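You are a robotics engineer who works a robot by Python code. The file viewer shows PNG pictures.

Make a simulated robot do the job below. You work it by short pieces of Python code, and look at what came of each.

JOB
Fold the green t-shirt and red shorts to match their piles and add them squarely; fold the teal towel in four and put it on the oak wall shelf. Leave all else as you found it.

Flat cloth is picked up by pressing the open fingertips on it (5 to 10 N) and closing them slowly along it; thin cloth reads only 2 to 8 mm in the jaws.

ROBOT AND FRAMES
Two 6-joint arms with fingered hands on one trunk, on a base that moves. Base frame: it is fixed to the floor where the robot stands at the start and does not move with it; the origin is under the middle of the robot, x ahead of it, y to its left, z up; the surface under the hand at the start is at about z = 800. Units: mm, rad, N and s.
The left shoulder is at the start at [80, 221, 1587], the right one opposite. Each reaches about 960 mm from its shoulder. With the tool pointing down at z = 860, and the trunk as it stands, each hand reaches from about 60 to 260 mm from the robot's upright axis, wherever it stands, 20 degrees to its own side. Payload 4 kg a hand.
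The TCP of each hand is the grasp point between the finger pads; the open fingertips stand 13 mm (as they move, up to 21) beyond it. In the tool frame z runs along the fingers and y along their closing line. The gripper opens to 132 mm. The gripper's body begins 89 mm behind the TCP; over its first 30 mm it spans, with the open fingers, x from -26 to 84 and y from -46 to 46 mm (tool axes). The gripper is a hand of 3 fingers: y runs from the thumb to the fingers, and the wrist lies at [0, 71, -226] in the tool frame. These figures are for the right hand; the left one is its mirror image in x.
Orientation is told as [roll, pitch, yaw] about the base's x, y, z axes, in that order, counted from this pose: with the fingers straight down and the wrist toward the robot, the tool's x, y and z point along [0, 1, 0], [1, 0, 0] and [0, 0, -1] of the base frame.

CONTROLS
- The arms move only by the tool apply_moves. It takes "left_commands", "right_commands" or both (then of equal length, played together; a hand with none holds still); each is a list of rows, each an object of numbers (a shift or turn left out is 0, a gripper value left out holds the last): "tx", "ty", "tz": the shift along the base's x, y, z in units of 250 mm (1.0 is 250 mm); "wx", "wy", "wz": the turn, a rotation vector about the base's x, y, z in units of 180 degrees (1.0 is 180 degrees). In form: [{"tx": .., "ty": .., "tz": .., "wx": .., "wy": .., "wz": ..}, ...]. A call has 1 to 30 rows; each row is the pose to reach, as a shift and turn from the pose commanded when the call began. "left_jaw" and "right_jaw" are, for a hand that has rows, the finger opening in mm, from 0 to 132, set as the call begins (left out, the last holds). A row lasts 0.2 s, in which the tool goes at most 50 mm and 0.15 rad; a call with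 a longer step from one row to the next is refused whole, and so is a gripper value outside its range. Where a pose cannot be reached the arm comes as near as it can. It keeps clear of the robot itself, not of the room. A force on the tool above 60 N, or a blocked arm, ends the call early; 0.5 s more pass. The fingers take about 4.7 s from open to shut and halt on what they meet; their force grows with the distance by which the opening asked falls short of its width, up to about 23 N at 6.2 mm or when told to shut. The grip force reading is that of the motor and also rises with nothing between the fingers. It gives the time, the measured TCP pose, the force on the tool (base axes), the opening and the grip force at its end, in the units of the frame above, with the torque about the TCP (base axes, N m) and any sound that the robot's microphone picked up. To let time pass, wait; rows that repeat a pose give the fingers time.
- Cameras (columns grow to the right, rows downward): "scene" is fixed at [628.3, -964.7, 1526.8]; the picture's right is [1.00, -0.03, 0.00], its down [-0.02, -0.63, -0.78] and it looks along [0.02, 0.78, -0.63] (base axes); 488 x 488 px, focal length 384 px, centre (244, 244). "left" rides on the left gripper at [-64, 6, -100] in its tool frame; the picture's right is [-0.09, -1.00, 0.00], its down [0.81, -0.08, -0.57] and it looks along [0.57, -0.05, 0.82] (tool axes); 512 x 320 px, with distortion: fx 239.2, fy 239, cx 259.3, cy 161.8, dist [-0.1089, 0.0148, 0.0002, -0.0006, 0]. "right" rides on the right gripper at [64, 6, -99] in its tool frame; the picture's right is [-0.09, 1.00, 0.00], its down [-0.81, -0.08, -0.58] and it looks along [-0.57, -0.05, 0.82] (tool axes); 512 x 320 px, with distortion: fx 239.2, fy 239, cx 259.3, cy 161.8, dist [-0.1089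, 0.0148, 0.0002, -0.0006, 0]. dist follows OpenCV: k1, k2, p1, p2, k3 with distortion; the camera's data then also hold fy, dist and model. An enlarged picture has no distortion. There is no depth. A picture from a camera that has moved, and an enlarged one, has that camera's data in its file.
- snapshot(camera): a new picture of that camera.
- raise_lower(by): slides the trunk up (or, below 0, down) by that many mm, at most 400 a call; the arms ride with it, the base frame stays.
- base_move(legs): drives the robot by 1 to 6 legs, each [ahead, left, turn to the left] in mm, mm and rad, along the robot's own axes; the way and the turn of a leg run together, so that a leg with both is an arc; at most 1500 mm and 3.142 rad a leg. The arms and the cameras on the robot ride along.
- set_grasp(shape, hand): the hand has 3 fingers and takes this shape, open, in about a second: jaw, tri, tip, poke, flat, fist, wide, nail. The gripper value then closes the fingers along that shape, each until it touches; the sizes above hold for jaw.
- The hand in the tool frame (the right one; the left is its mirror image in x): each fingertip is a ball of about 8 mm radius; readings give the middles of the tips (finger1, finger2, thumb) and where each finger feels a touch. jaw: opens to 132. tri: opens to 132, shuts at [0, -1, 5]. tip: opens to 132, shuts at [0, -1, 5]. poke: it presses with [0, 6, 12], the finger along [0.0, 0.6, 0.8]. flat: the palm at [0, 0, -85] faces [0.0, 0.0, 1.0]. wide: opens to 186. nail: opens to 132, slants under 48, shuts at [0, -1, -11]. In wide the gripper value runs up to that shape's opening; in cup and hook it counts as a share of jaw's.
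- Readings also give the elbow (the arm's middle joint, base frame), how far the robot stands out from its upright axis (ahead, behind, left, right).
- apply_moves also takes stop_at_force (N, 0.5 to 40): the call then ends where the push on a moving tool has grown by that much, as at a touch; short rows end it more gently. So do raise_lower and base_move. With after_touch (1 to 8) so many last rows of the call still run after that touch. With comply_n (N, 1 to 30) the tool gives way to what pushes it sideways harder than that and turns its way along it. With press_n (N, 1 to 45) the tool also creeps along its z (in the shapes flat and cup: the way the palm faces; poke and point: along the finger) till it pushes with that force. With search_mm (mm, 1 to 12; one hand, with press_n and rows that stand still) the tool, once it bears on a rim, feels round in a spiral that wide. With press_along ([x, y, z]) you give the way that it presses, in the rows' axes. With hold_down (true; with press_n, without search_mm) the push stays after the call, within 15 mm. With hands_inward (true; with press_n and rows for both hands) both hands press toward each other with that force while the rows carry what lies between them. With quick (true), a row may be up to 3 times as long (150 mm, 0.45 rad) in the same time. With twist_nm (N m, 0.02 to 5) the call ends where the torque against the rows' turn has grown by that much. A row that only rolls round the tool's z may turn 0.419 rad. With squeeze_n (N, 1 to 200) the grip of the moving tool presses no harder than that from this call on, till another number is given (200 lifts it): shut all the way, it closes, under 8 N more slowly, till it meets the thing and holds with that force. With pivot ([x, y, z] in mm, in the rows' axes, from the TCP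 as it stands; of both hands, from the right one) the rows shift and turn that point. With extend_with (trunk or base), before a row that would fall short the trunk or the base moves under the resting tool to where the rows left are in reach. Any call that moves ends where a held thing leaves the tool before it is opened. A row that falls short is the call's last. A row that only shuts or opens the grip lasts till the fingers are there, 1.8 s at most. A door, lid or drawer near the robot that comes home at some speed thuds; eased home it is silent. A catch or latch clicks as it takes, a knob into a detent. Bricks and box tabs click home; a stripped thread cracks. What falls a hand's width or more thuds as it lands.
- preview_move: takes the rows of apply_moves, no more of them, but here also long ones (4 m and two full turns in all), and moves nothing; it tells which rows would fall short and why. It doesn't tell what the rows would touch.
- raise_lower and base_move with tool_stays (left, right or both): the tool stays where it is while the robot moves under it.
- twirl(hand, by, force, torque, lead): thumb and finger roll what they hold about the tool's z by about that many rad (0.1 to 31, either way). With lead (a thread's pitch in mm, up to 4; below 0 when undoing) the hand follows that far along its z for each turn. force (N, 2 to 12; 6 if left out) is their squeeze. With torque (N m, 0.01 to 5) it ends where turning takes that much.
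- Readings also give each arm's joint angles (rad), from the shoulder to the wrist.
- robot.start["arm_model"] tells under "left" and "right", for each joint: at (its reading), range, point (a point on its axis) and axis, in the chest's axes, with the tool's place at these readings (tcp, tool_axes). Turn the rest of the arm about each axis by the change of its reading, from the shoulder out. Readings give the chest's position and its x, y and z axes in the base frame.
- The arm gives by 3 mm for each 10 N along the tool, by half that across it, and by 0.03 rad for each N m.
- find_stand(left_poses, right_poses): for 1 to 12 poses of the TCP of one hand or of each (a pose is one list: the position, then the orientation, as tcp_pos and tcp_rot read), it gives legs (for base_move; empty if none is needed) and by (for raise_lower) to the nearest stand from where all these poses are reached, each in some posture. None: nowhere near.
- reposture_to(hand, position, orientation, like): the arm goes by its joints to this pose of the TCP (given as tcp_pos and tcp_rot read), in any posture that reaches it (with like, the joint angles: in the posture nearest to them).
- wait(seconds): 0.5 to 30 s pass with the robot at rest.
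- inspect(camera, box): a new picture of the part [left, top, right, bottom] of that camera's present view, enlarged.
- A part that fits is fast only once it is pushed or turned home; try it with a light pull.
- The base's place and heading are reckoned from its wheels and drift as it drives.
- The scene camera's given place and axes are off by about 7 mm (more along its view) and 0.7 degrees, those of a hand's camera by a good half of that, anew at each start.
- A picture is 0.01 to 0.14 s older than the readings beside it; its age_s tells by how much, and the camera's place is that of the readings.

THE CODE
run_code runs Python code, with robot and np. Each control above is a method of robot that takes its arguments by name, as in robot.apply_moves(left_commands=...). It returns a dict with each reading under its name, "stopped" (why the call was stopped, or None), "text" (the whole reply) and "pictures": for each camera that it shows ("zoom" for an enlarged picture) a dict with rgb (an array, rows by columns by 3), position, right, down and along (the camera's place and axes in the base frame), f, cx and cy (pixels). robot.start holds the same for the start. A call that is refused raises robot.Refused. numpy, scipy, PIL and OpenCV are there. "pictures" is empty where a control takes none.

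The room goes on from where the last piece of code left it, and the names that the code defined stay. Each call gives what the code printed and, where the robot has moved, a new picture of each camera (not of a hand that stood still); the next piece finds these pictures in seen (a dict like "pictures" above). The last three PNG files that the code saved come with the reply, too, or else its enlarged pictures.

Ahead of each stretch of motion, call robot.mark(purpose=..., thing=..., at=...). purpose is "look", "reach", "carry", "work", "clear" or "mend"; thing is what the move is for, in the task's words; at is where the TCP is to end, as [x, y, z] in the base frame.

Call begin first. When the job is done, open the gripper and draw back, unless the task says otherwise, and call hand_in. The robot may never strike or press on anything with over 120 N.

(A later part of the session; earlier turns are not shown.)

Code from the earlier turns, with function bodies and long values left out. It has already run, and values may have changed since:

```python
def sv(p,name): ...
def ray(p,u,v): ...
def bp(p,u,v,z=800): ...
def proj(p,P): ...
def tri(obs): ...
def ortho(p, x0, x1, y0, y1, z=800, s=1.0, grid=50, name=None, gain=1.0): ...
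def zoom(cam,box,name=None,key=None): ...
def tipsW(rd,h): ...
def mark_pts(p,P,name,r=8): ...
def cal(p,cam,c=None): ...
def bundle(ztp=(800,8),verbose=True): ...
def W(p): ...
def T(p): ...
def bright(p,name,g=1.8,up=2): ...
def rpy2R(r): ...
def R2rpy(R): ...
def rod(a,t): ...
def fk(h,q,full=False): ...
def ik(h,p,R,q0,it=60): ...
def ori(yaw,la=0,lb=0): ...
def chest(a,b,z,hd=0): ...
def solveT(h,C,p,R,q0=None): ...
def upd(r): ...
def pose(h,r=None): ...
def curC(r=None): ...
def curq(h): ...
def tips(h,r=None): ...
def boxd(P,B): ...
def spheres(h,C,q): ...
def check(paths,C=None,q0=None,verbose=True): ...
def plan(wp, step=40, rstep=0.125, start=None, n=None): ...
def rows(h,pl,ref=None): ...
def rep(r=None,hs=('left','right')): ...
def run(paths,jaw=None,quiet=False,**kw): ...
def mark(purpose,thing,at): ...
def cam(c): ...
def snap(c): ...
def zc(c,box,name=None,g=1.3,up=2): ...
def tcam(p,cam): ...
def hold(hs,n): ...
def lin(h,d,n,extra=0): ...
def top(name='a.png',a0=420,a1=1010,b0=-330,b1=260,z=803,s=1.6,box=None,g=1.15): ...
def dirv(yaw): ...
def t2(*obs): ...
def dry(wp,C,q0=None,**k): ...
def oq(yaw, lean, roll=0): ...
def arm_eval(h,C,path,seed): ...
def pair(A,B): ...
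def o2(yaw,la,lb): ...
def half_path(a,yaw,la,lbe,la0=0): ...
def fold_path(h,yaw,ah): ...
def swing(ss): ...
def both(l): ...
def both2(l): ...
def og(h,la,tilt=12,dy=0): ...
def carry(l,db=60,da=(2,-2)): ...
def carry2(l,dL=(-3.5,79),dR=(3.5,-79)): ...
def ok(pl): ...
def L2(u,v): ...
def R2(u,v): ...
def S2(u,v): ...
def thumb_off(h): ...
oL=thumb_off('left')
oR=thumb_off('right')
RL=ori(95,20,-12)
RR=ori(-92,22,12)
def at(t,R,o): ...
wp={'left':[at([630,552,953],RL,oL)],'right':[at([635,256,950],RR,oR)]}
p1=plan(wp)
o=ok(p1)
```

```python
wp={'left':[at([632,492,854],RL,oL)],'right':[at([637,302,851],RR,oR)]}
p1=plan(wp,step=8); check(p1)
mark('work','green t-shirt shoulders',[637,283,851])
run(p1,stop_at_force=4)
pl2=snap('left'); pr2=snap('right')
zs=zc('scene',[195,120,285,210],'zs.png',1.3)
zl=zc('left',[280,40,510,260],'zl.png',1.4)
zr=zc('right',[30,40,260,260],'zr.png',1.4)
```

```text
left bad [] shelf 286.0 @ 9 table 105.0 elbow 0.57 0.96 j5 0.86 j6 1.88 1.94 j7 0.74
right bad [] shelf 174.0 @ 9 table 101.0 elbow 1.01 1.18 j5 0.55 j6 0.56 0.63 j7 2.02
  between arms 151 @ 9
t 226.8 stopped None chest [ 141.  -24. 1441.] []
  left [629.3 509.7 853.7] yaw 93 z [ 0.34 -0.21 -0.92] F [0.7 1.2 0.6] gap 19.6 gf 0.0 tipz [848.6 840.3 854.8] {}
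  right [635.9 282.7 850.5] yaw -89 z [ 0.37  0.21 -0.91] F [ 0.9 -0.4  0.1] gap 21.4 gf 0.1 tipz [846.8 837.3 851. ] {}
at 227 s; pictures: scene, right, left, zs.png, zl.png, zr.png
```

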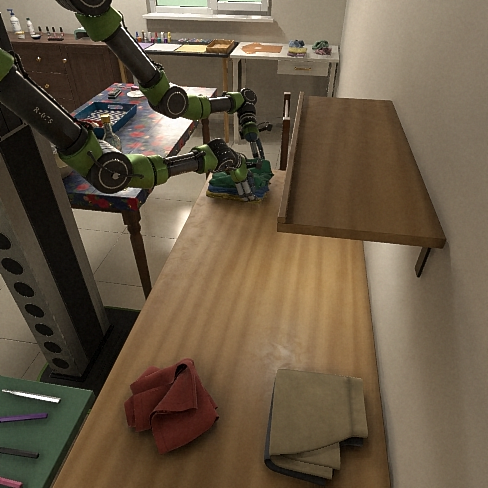

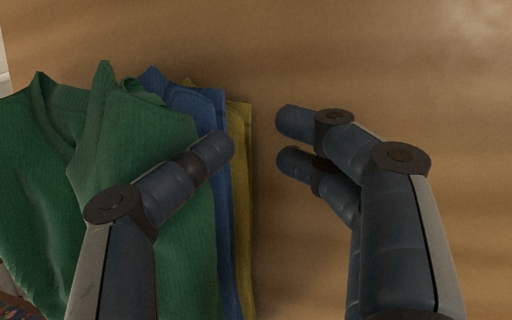

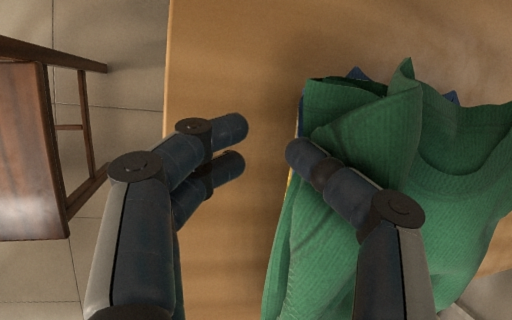

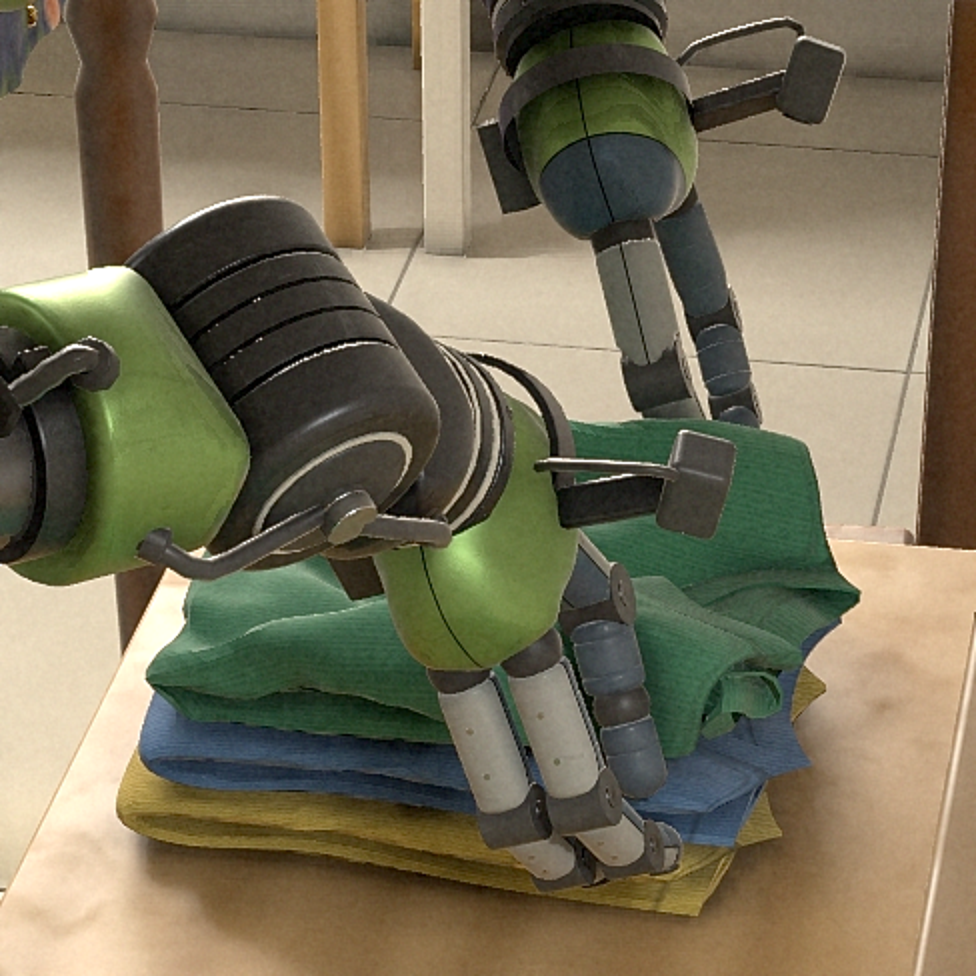

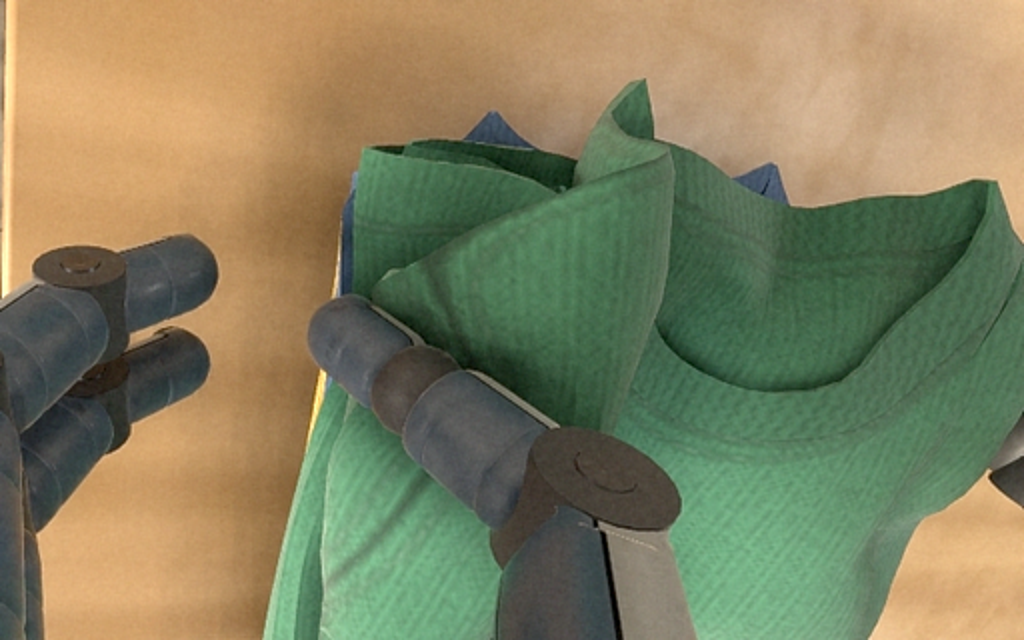

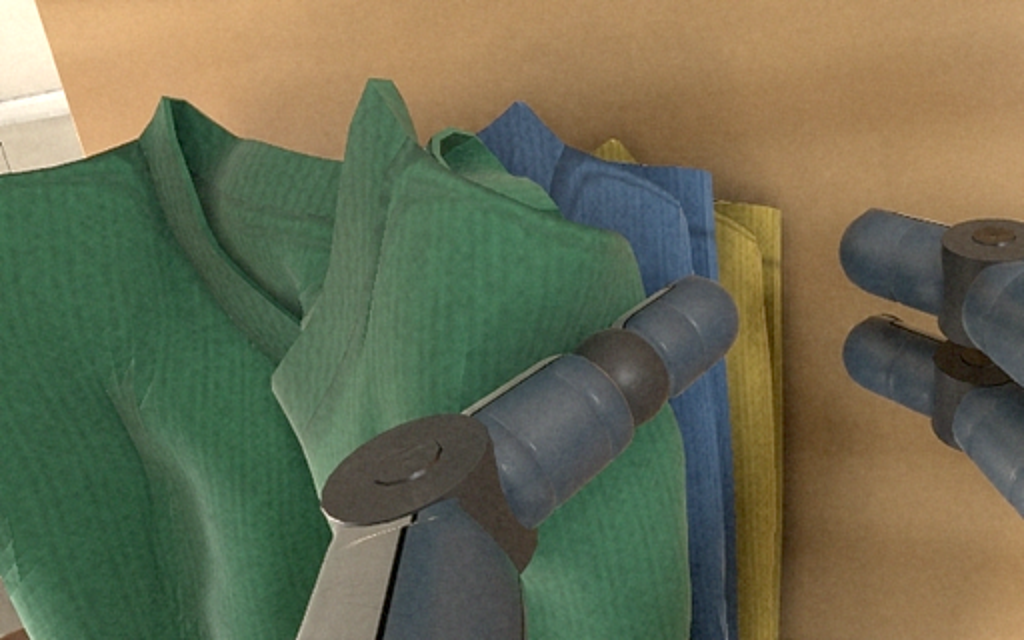

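```python
RL2=ori(92,12,0); RR2=ori(-90,15,0)
wp={'left':[at([632,515,866],RL,oL),(np.array([615,510,935.]),RL2)],'right':[at([637,280,863],RR,oR),(np.array([615,295,935.]),RR2)]}
p1=plan(wp,step=25); check(p1)
mark('clear','green t-shirt',[615,295,935])
run(p1)
pl3=snap('left'); pr3=snap('right')
zs=zc('scene',[195,120,285,210],'zs.png',1.3)
zl=zc('left',[230,60,510,310],'zl.png',1.4)
zr=zc('right',[0,40,300,300],'zr.png',1.4)
```

```text
left bad [(2, np.float64(0.05)), (3, np.float64(0.11)), (4, np.float64(0.18)), (5, np.float64(0.22))] shelf 224.0 @ 5 table 111.0 elbow 0.91 1.44 j5 0.85 j6 1.95 1.96 j7 1.0
right bad [] shelf 131.0 @ 5 table 107.0 elbow 1.09 1.19 j5 0.54 j6 0.6 1.01 j7 2.36
  between arms 102 @ 5
t 228.2 stopped None chest [ 142.  -24. 1441.] []
  left [627.6 530.9 890.4] yaw 93 z [ 0.28 -0.11 -0.95] F [-0.4  0.6  0.1] gap 19.8 gf 0.1 tipz [886.6 879.4 889.3] {}
  right [626.7 268.9 900.8] yaw -90 z [ 0.3   0.08 -0.95] F [ 0.6 -0.1 -0.3] gap 21.6 gf 0.2 tipz [898.7 890.5 898.6] {}
at 228 s; pictures: scene, right, left, zs.png, zl.png, zr.png
```

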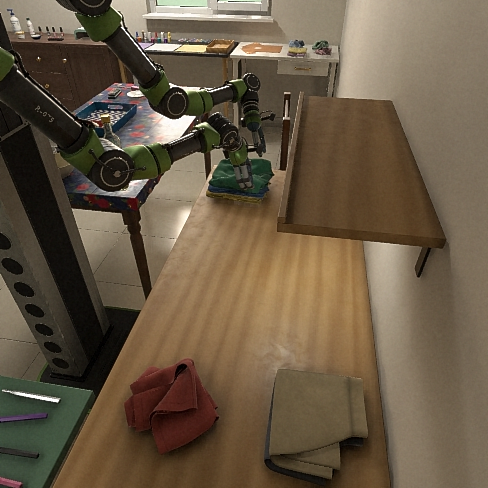

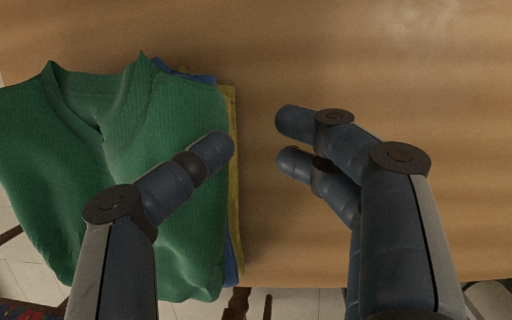

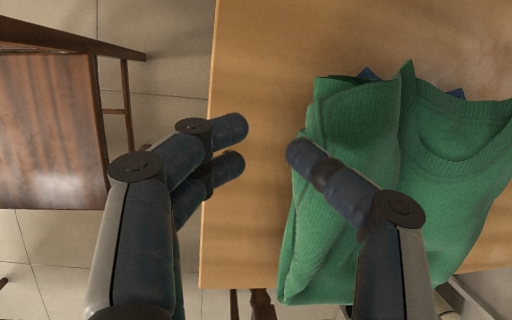

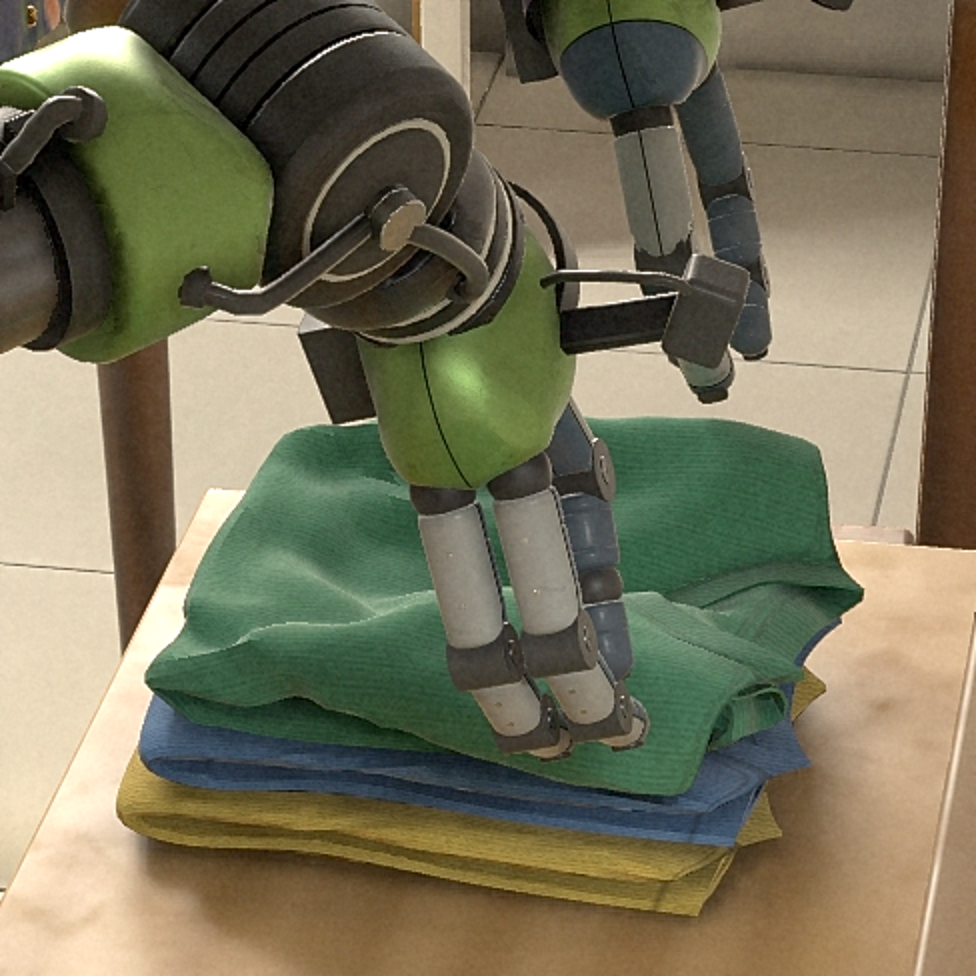

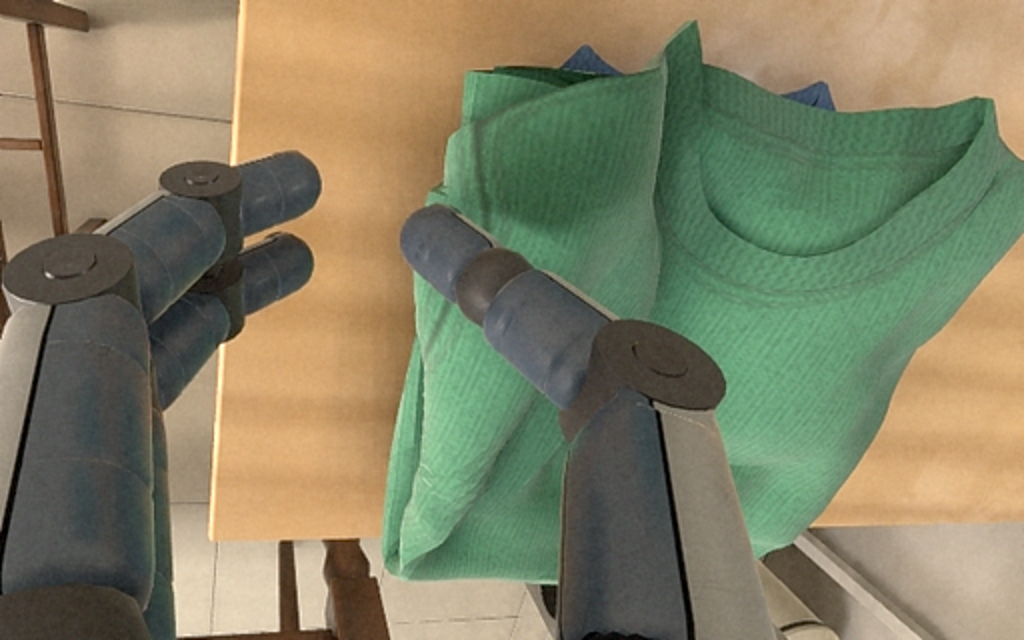

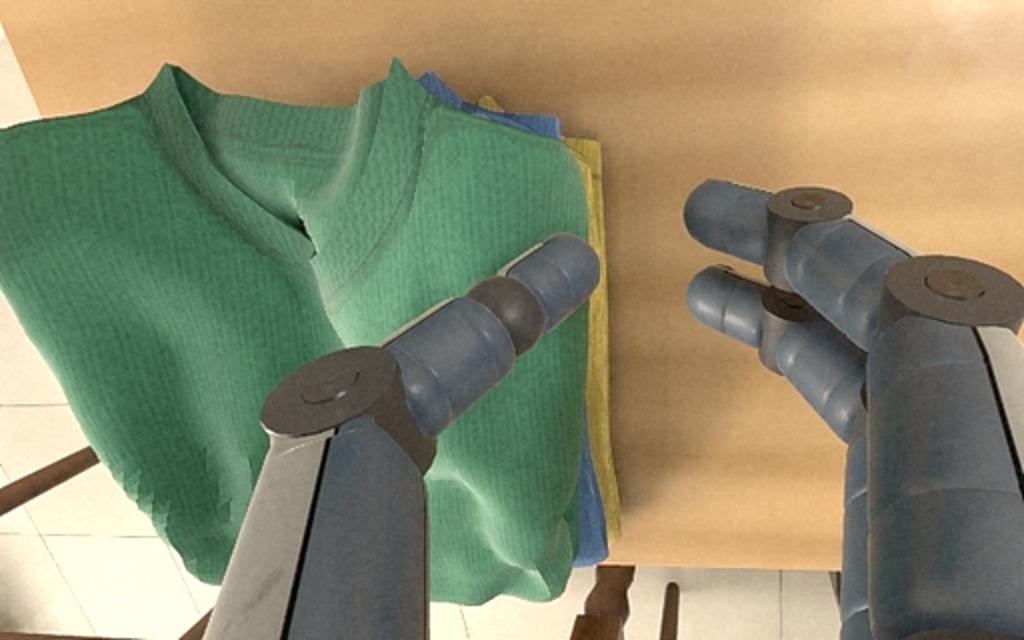

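```python
def Z(p,u,v): return (p,u/2-0.25,v/2-0.25)
print('ridge +b end',tri([Z(zl,662,66),Z(zs,817,446)]))
print('collar+b',tri([Z(zl,694,22),Z(zr,166,65),Z(zs,863,591)]))
print('collar-b',tri([Z(zl,985,98),Z(zr,396,59),Z(zs,803,678)]))
print('sh -b low',tri([Z(zr,583,190),Z(zs,680,795)]))
print('sh -b top',tri([Z(zr,565,143),Z(zs,722,705)]))
print('mid ridge',tri([Z(zr,312,262),Z(zs,662,597)]))
for nm,(u,v) in dict(hemc=(466,72),sh=(447,145),pk=(428,195),mid=(410,380),near=(386,565)).items():
    print(nm,[np.round(bp(zl,u/2,v/2,z)) for z in (845,860)])
print(zl['position'] if 'position' in zl else zl.keys())
for nm,(u,v) in dict(blue=(558,118),yel=(601,141),sh=(586,220),mid=(582,440),near=(572,580),bn=(608,560)).items():
    print(nm,[np.round(bp(zr,u/2,v/2,z)) for z in (810,830,845,860)])
```

```text
ridge +b end (array([676.9, 462.4, 884.9]), [0.4, 0.4])
collar+b (array([695.7, 430.8, 851.1]), [1.6, 2.4, 2.7])
collar-b (array([685.9, 339. , 868.1]), [1.5, 2.0, 2.3])
sh -b low (array([648.5, 298.1, 843.6]), [4.6, 4.6])
sh -b top (array([662.9, 292. , 880.1]), [3.5, 3.5])
mid ridge (array([630.9, 392.2, 861.8]), [3.0, 3.0])
hemc [array([671., 495., 845.]), array([671., 501., 860.])]
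sh [array([649., 497., 845.]), array([651., 502., 860.])]
pk [array([633., 500., 845.]), array([636., 505., 860.])]
mid [array([563., 494., 845.]), array([572., 499., 860.])]
near [array([470., 488., 845.]), array([488., 494., 860.])]
[ 664.16160481  555.71330049 1003.67926425]
blue [array([670., 313., 810.]), array([669., 307., 830.]), array([668., 303., 845.]), array([667., 298., 860.])]
yel [array([660., 297., 810.]), array([659., 292., 830.]), array([659., 289., 845.]), array([659., 286., 860.])]
sh [array([628., 307., 810.]), array([631., 301., 830.]), array([633., 297., 845.]), array([636., 294., 860.])]
mid [array([520., 322., 810.]), array([534., 316., 830.]), array([544., 311., 845.]), array([554., 305., 860.])]
near [array([430., 340., 810.]), array([452., 331., 830.]), array([469., 325., 845.]), array([486., 319., 860.])]
bn [array([445., 318., 810.]), array([466., 311., 830.]), array([481., 307., 845.]), array([497., 302., 860.])]
at 228 s; pictures: none, as the robot has not moved
```

```python
C=chest(141,-24,1481,0)
RL=ori(95,20,-8); RR=ori(-92,20,8)
st={h:(pose(h)[0]+np.array([0,0,40.]),pose(h)[1]) for h in ('left','right')}
wp={'left':[at([645,466,905],RL,oL),at([645,455,866],RL,oL)],'right':[at([640,335,905],RR,oR),at([640,342,866],RR,oR)]}
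p1=plan(wp,step=20,start=st); check(p1,C)
wp2={'left':[at([645,455,895],RL,oL),at([555,464,895],RL,oL),at([555,458,866],RL,oL)],'right':[at([640,342,895],RR,oR),at([552,345,895],RR,oR),at([552,348,866],RR,oR)]}
p2=plan(wp2,step=25,start={h:wp[h][-1] for h in wp}); check(p2,C)
```

```text
left bad [(0, np.float64(0.05)), (1, np.float64(0.01))] shelf 224.0 @ 2 table 120.0 elbow 1.05 1.17 j5 0.86 j6 1.83 1.96 j7 0.86
right bad [] shelf 124.0 @ 0 table 121.0 elbow 0.53 1.13 j5 0.61 j6 0.41 0.83 j7 2.24
  between arms 82 @ 6
left bad [(3, np.float64(0.02)), (4, np.float64(0.09)), (5, np.float64(0.13)), (6, np.float64(0.08)), (7, np.float64(0.04))] shelf 223.0 @ 1 table 119.0 elbow 1.12 1.38 j5 0.86 j6 1.87 1.96 j7 0.83
right bad [] shelf 142.0 @ 1 table 121.0 elbow 0.67 1.05 j5 0.51 j6 0.49 0.61 j7 2.43
  between arms 59 @ 5
at 228 s; pictures: none, as the robot has not moved
```

```python
C=chest(141,-24,1491,0)
RL=ori(105,24,-6); RR=ori(-92,20,8)
st={h:(pose(h)[0]+np.array([0,0,50.]),pose(h)[1]) for h in ('left','right')}
wp={'left':[at([645,466,905],RL,oL),at([645,455,868],RL,oL)],'right':[at([640,335,905],RR,oR),at([640,342,868],RR,oR)]}
p1=plan(wp,step=20,start=st); check(p1,C)
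wp2={'left':[at([645,455,897],RL,oL),at([560,464,897],RL,oL),at([560,458,868],RL,oL)],'right':[at([640,342,897],RR,oR),at([552,345,897],RR,oR),at([552,348,868],RR,oR)]}
p2=plan(wp2,step=25,start={h:wp[h][-1] for h in wp}); check(p2,C)
```

```text
left bad [(0, np.float64(0.02))] shelf 231.0 @ 2 table 119.0 elbow 1.12 1.23 j5 0.94 j6 1.72 1.96 j7 0.91
right bad [] shelf 117.0 @ 0 table 123.0 elbow 0.44 1.13 j5 0.69 j6 0.36 0.83 j7 2.24
  between arms 78 @ 6
left bad [] shelf 232.0 @ 1 table 119.0 elbow 1.19 1.4 j5 0.94 j6 1.75 1.93 j7 0.91
right bad [] shelf 141.0 @ 1 table 123.0 elbow 0.61 1.02 j5 0.55 j6 0.45 0.58 j7 2.42
  between arms 67 @ 5
at 228 s; pictures: none, as the robot has not moved
```

```python
mark('work','green t-shirt',[640,323,866])
r=robot.raise_lower(by=50); upd(r)
p1=plan(wp,step=20)
run(p1,stop_at_force=None) if False else run(p1)
run(hold(['left','right'],5),press_n=5,press_along=[0,0,-1])
print({h:np.round(tips(h),1) for h in ('left','right')})
zs=zc('scene',[195,120,285,210],'zs.png',1.3)
```

```text
t 231.5 stopped None chest [ 141.  -24. 1492.] []
  left [639.  474.  869.3] yaw 103 z [ 0.41 -0.1  -0.91] F [1.1 2.5 4.5] gap 20.0 gf 0.1 tipz [865.5 856.5 869.8] {}
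  right [638.5 322.8 869. ] yaw -91 z [ 0.34  0.14 -0.93] F [ 0.6 -0.5  1.7] gap 20.4 gf 0.1 tipz [866.2 857.3 868. ] {}
t 233.1 stopped None chest [ 141.  -25. 1492.] []
  left [639.1 474.1 869. ] yaw 103 z [ 0.41 -0.1  -0.91] F [0.9 1.9 3.6] gap 20.8 gf 0.0 tipz [865.2 856.2 869.5] {}
  right [638.7 322.2 866.2] yaw -91 z [ 0.34  0.13 -0.93] F [ 1.1 -0.3  4. ] gap 20.6 gf 0.0 tipz [863.4 854.7 865.2] {}
{'left': array([[647.8, 494.7, 865.2],
       [627. , 487.6, 856.2],
       [644.5, 455.5, 869.5]]), 'right': array([[650.7, 303. , 863.4],
       [629.1, 306.8, 854.7],
       [640.1, 341.7, 865.2]])}
at 233 s; pictures: scene, right, left, zs.png
```

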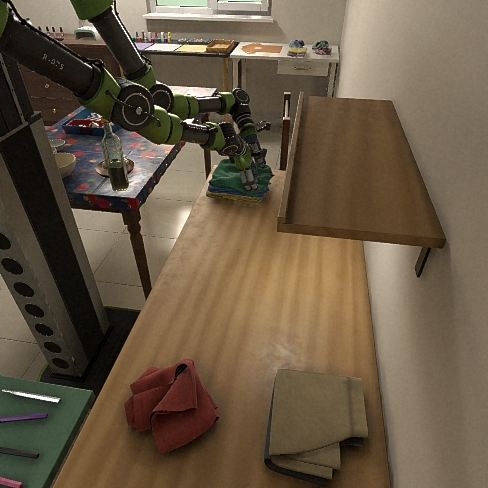

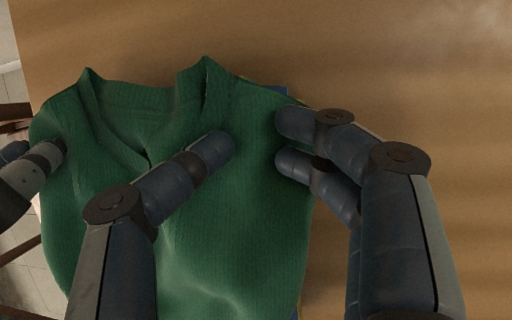

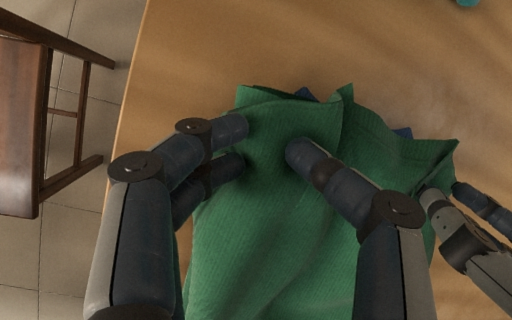

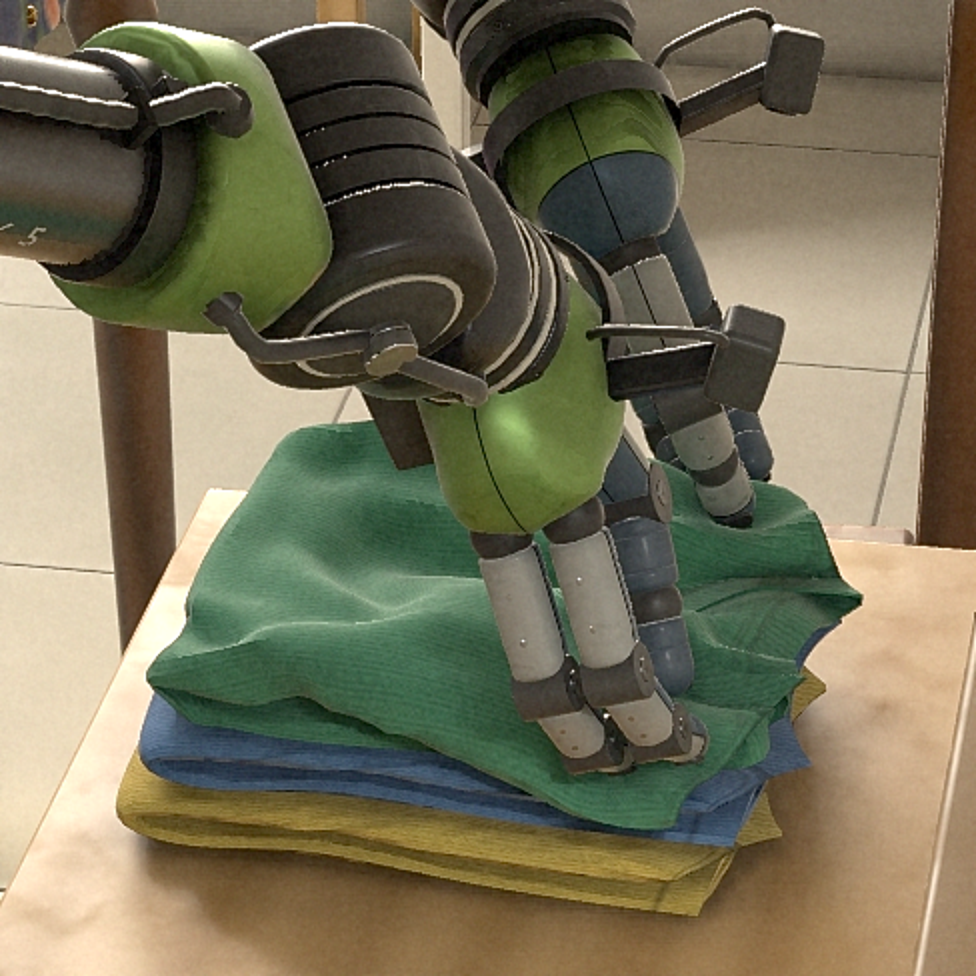

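```python
pL,_=pose('left'); pR,_=pose('right')
wp={'left':[(pL+[0,0,2],RL),(pL+[0,-6,2],RL),(pL+[0,-6,32],RL),at([565,466,900],RL,oL)],'right':[(pR+[0,0,2],RR),(pR+[0,20,3],RR),(pR+[0,20,35],RR),at([555,335,900],RR,oR)]}
p1=plan({h:wp[h][:2] for h in wp},step=5); check(p1)
run(p1)
p1=plan({h:wp[h][2:] for h in wp},step=25); check(p1)
run(p1)
zs=zc('scene',[195,120,285,210],'zs.png',1.3)
zl=zc('left',[130,0,480,280],'zl.png',1.4)
zr=zc('right',[0,0,360,280],'zr.png',1.4)
```

```text
left bad [] shelf 244.0 @ 5 table 123.0 elbow 1.13 1.15 j5 0.93 j6 1.72 1.72 j7 0.85
right bad [(3, np.float64(0.01)), (4, np.float64(0.08)), (5, np.float64(0.14))] shelf 151.0 @ 5 table 122.0 elbow 0.16 0.44 j5 1.01 j6 0.26 0.36 j7 1.91
  between arms 61 @ 5
t 235.0 stopped None chest [ 141.  -24. 1491.] []
  left [639.2 468.5 870.3] yaw 103 z [ 0.4  -0.1  -0.91] F [0.  2.6 1.6] gap 20.6 gf 0.1 tipz [866.2 857.5 870.9] {}
  right [638.8 332.2 869. ] yaw -91 z [ 0.34  0.13 -0.93] F [ 0.6 -0.9  0.6] gap 21.2 gf 0.0 tipz [866.2 856.9 868. ] {}
left bad [] shelf 226.0 @ 1 table 137.0 elbow 1.21 1.4 j5 0.94 j6 1.75 1.93 j7 0.93
right bad [(0, np.float64(1.32)), (1, np.float64(1.13)), (2, np.float64(1.36)), (3, np.float64(1.18)), (4, np.float64(1.06)), (5, np.float64(0.96)), (6, np.float64(0.91))] shelf 92.0 @ 2 table 162.0 elbow 0.28 1.07 j5 0.61 j6 0.34 0.65 j7 3.0
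  between arms 0 @ 2
t 237.2 stopped None chest [ 140.  -25. 1491.] []
  left [559.5 484.4 898.8] yaw 103 z [ 0.41 -0.11 -0.91] F [-0.2  0.2  0.3] gap 20.4 gf 0.1 tipz [894.8 885.8 899.5] {}
  right [552.8 314.  902.5] yaw -91 z [ 0.34  0.14 -0.93] F [ 1.1 -0.2  0.3] gap 21.2 gf 0.1 tipz [899.7 890.4 901.6] {}
at 237 s; pictures: scene, right, left, zs.png, zl.png, zr.png
```

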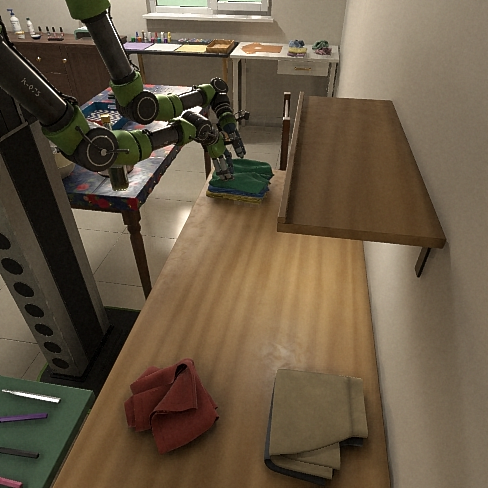

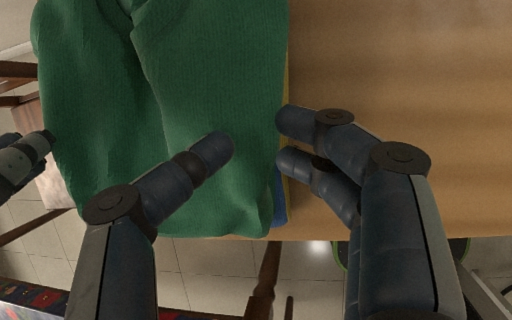

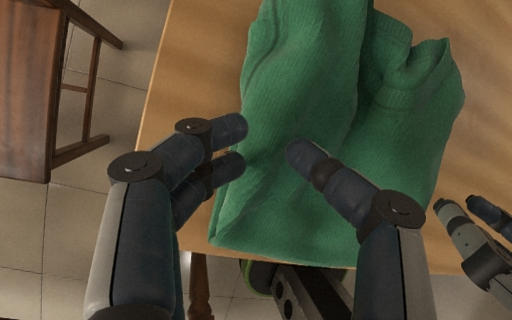

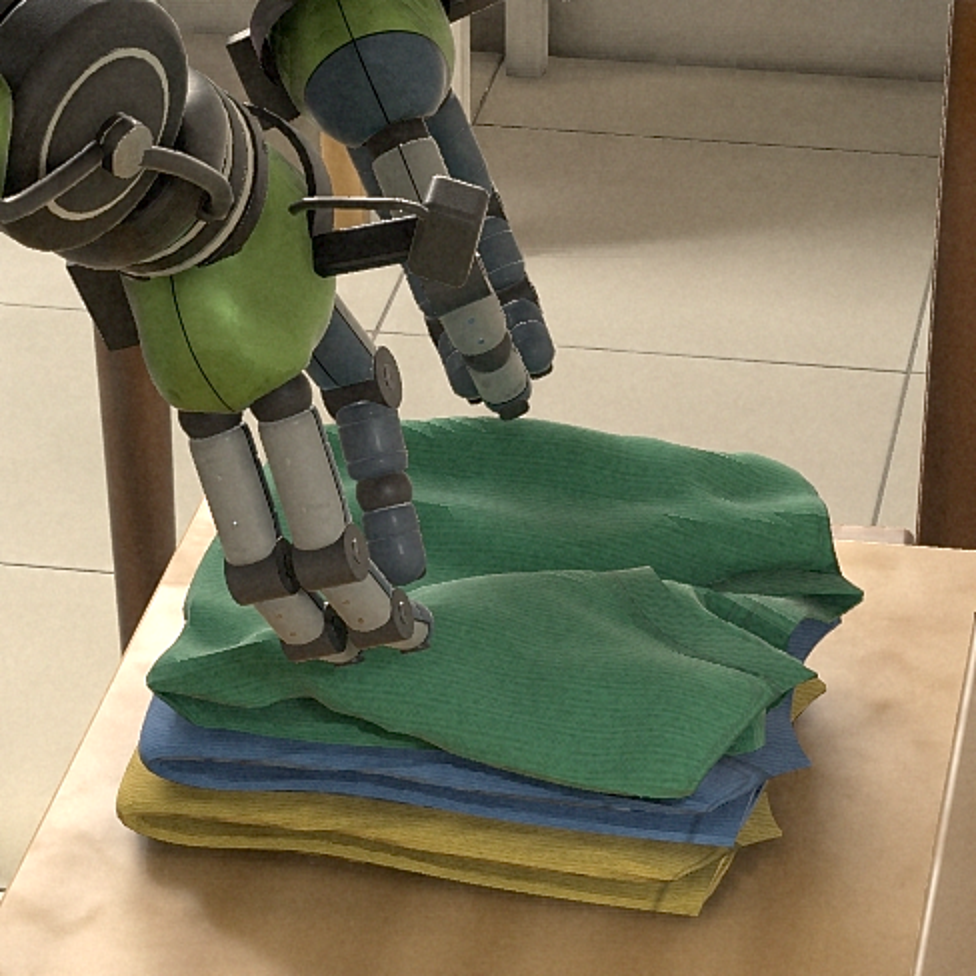

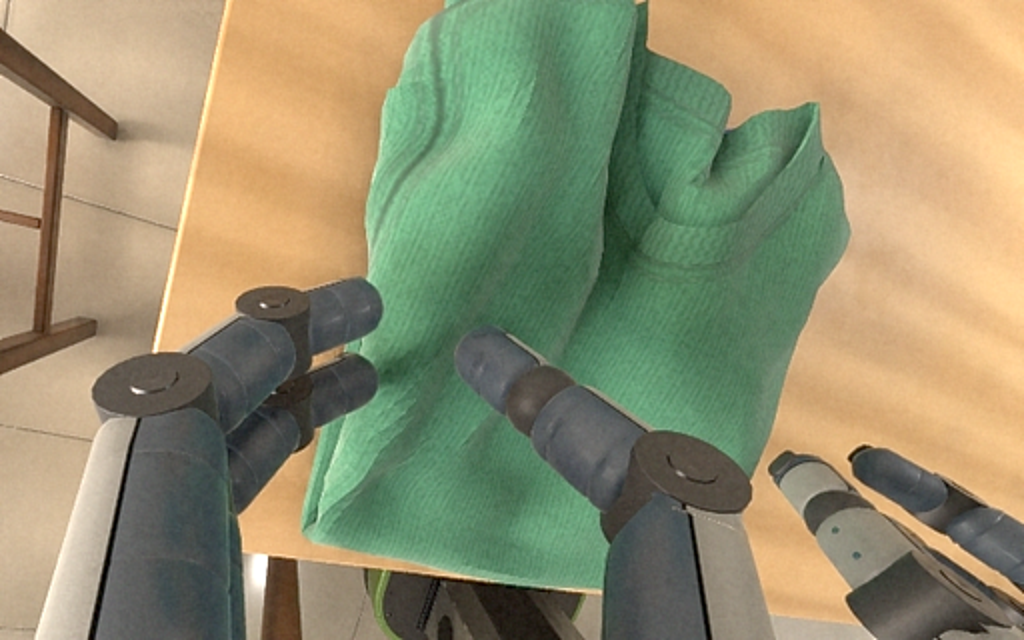

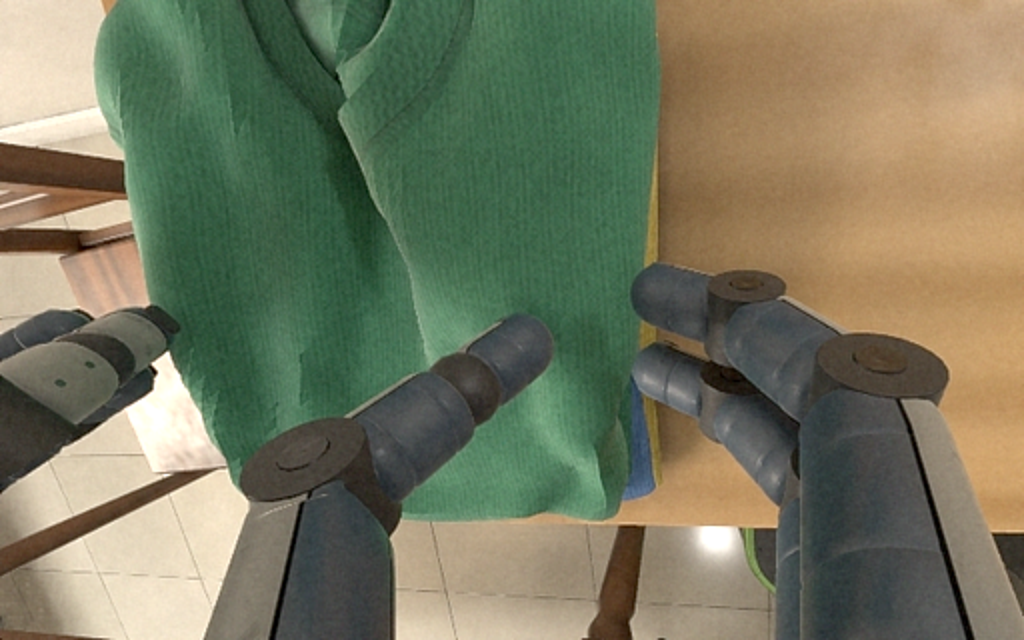

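```python
rep()
wp={'left':[at([548,455,890],RL,oL),at([545,450,872],RL,oL)],'right':[at([545,355,890],RR,oR),at([542,358,871],RR,oR)]}
p1=plan(wp,step=14); check(p1); print(ok(p1))
```

```text
t 237.2 stopped None chest [ 140.  -25. 1491.] []
  left [559.5 484.4 898.8] yaw 103 z [ 0.41 -0.11 -0.91] F [-0.2  0.2  0.3] gap 20.4 gf 0.1 tipz [894.8 885.8 899.5] {}
  right [552.8 314.  902.5] yaw -91 z [ 0.34  0.14 -0.93] F [ 1.1 -0.2  0.3] gap 21.2 gf 0.1 tipz [899.7 890.4 901.6] {}
left bad [] shelf 282.0 @ 0 table 123.0 elbow 1.39 1.43 j5 0.92 j6 1.9 1.93 j7 0.85
right bad [] shelf 210.0 @ 0 table 126.0 elbow 0.86 1.05 j5 0.22 j6 0.46 0.6 j7 2.44
  between arms 57 @ 4
True
at 237 s; pictures: scene
```

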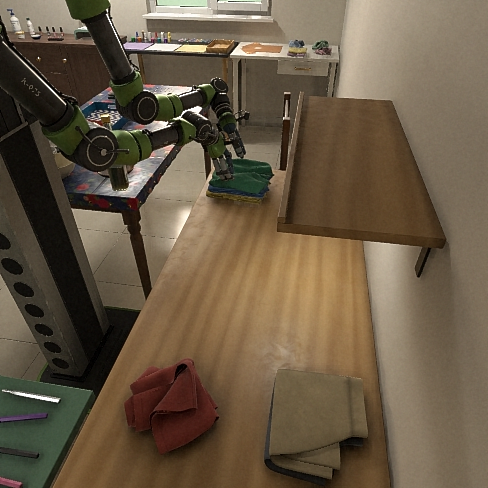

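```python
wp={'left':[at([548,460,890],RL,oL),at([545,456,872],RL,oL)],'right':[at([545,348,890],RR,oR),at([542,351,871],RR,oR)]}
p1=plan(wp,step=14)
mark('work','green t-shirt',[542,332,866])
run(p1,quiet=True)
run(hold(['left','right'],5),press_n=5,press_along=[0,0,-1])
pL,_=pose('left'); pR,_=pose('right')
mark('clear','green t-shirt',[560,290,960])
wp={'left':[(pL+[0,0,20],RL),(np.array([575,505,930.]),ori(112,32,-4))],'right':[(pR+[0,0,20],RR),(np.array([575,280,950.]),ori(-92,22,8))]}
p1=plan(wp,step=30); check(p1)
if ok(p1): run(p1)
zs=zc('scene',[195,120,285,210],'zs.png',1.3)
zl=zc('left',[130,0,480,280],'zl.png',1.4)
zr=zc('right',[0,0,360,280],'zr.png',1.4)
```

```text
t 239.9 stopped None chest [ 140.  -24. 1491.] []
  left [538.9 474.4 868.1] yaw 103 z [ 0.4  -0.1  -0.91] F [-0.1  1.5  1.8] gap 20.6 gf 0.0 tipz [864.1 855.4 868.6] {}
  right [540.5 331.4 866.1] yaw -91 z [ 0.34  0.14 -0.93] F [ 0.  -0.2  1.7] gap 21.4 gf 0.0 tipz [863.3 854.  865.1] {}
left bad [] shelf 283.0 @ 3 table 137.0 elbow 1.42 1.5 j5 1.06 j6 1.86 1.94 j7 0.9
right bad [] shelf 164.0 @ 4 table 137.0 elbow 0.95 1.34 j5 0.23 j6 0.52 0.78 j7 2.46
  between arms 65 @ 0
t 241.5 stopped None chest [ 141.  -24. 1491.] []
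  left [575.2 504.8 929.3] yaw 108 z [ 0.53 -0.06 -0.85] F [-1.   1.2  0.3] gap 19.8 gf 0.2 tipz [925.8 914.7 931.1] {}
  right [575.5 279.7 949.5] yaw -90 z [ 0.37  0.14 -0.92] F [ 0.5 -0.1 -0.1] gap 21.4 gf 0.0 tipz [947.2 937.1 948.6] {}
at 241 s; pictures: scene, right, left, zs.png, zl.png, zr.png
```

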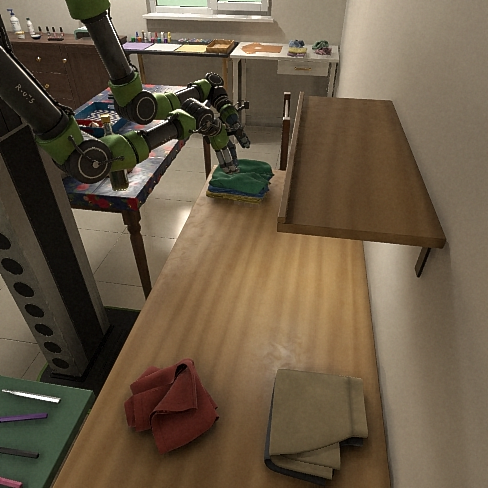

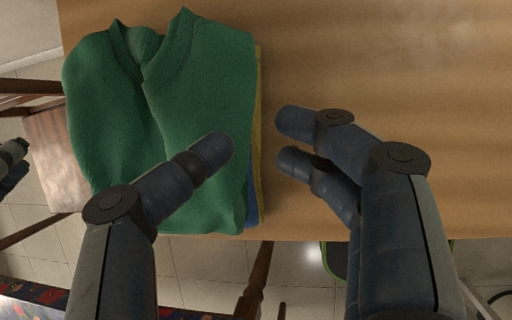

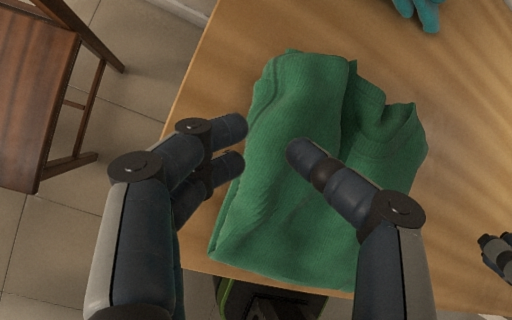

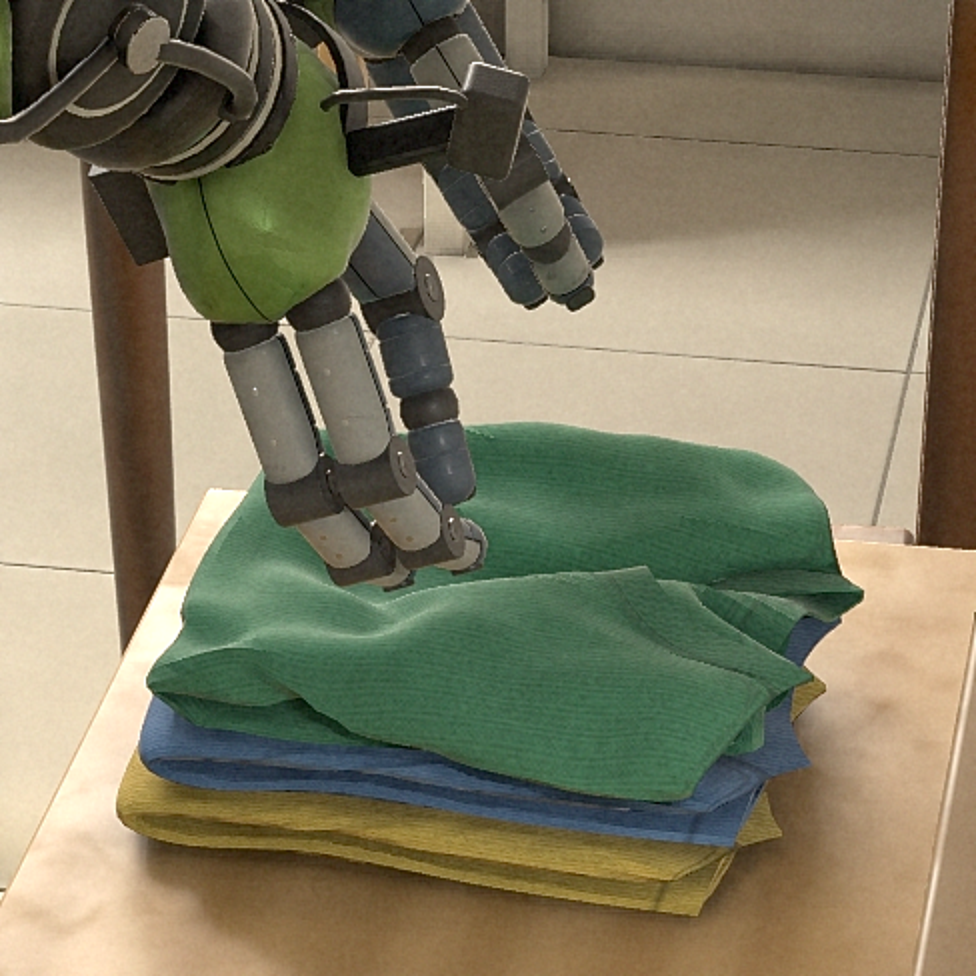

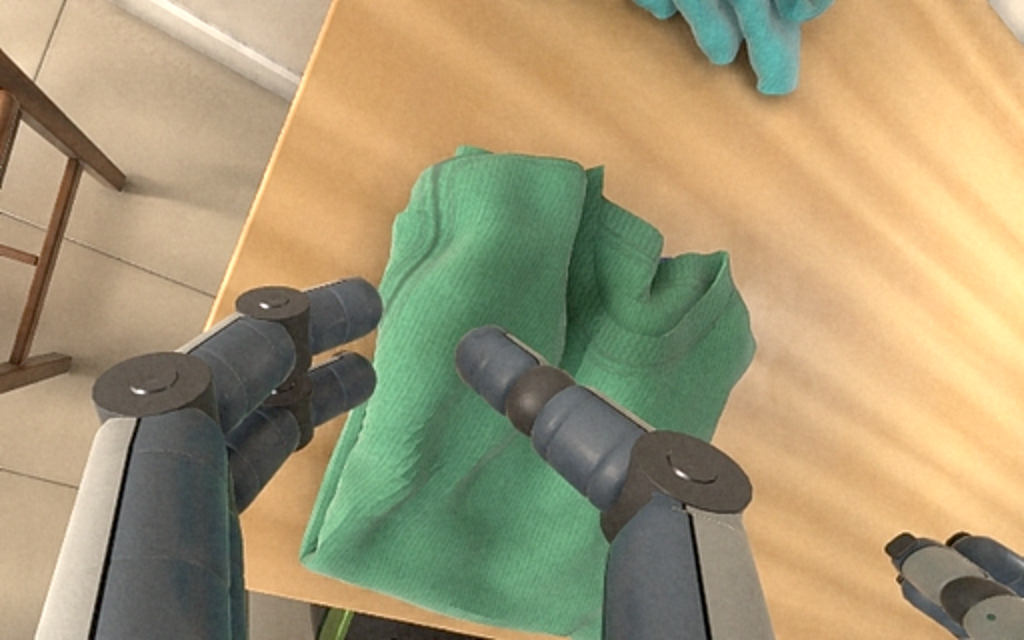

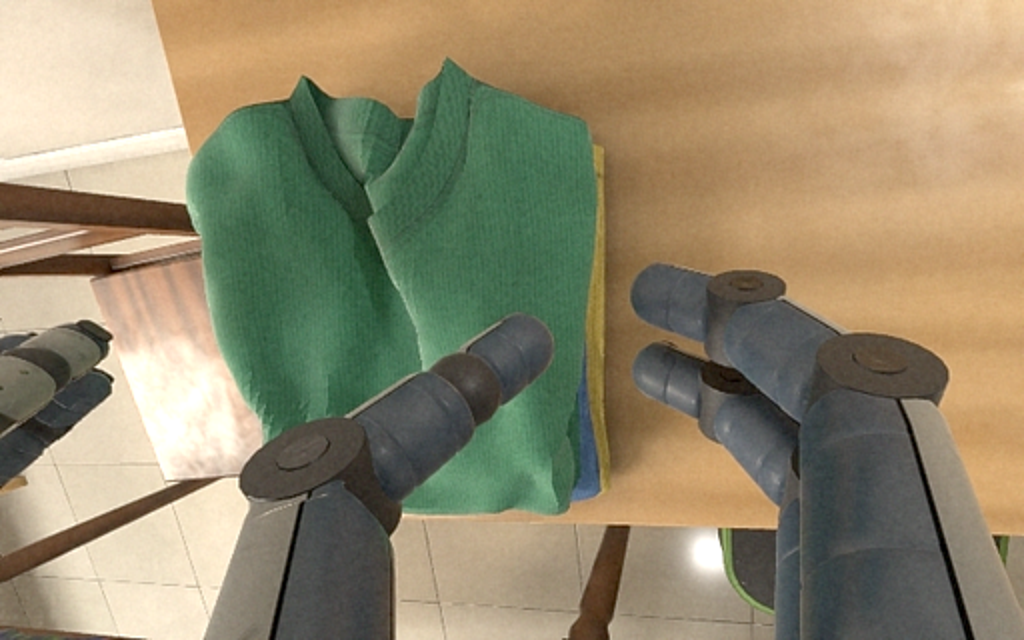

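```python
print('sh -b',tri([Z(zr,587,122),Z(zs,692,797)]))
print('ridge',tri([Z(zr,368,220),Z(zs,646,566)]))
for nm,(u,v) in dict(hemc=(460,148),pk=(397,215),near=(302,558)).items():
    print(nm,[np.round(bp(zl,u/2,v/2,z)) for z in (845,860)])
z1=zc('scene',[115,350,225,460],'z1.png',1.5)
z2=zc('scene',[255,360,383,488],'z2.png',1.3)
top('ts.png',440,1000,-620,-300,815,2.2)
```

```text
sh -b (array([659. , 297.3, 844.7]), [2.0, 2.0])
ridge (array([627.2, 398.6, 868.8]), [0.3, 0.3])
hemc [array([671., 493., 845.]), array([664., 497., 860.])]
pk [array([633., 508., 845.]), array([628., 511., 860.])]
near [array([479., 491., 845.]), array([486., 495., 860.])]
at 241 s; pictures: z1.png, z2.png, ts.png
```

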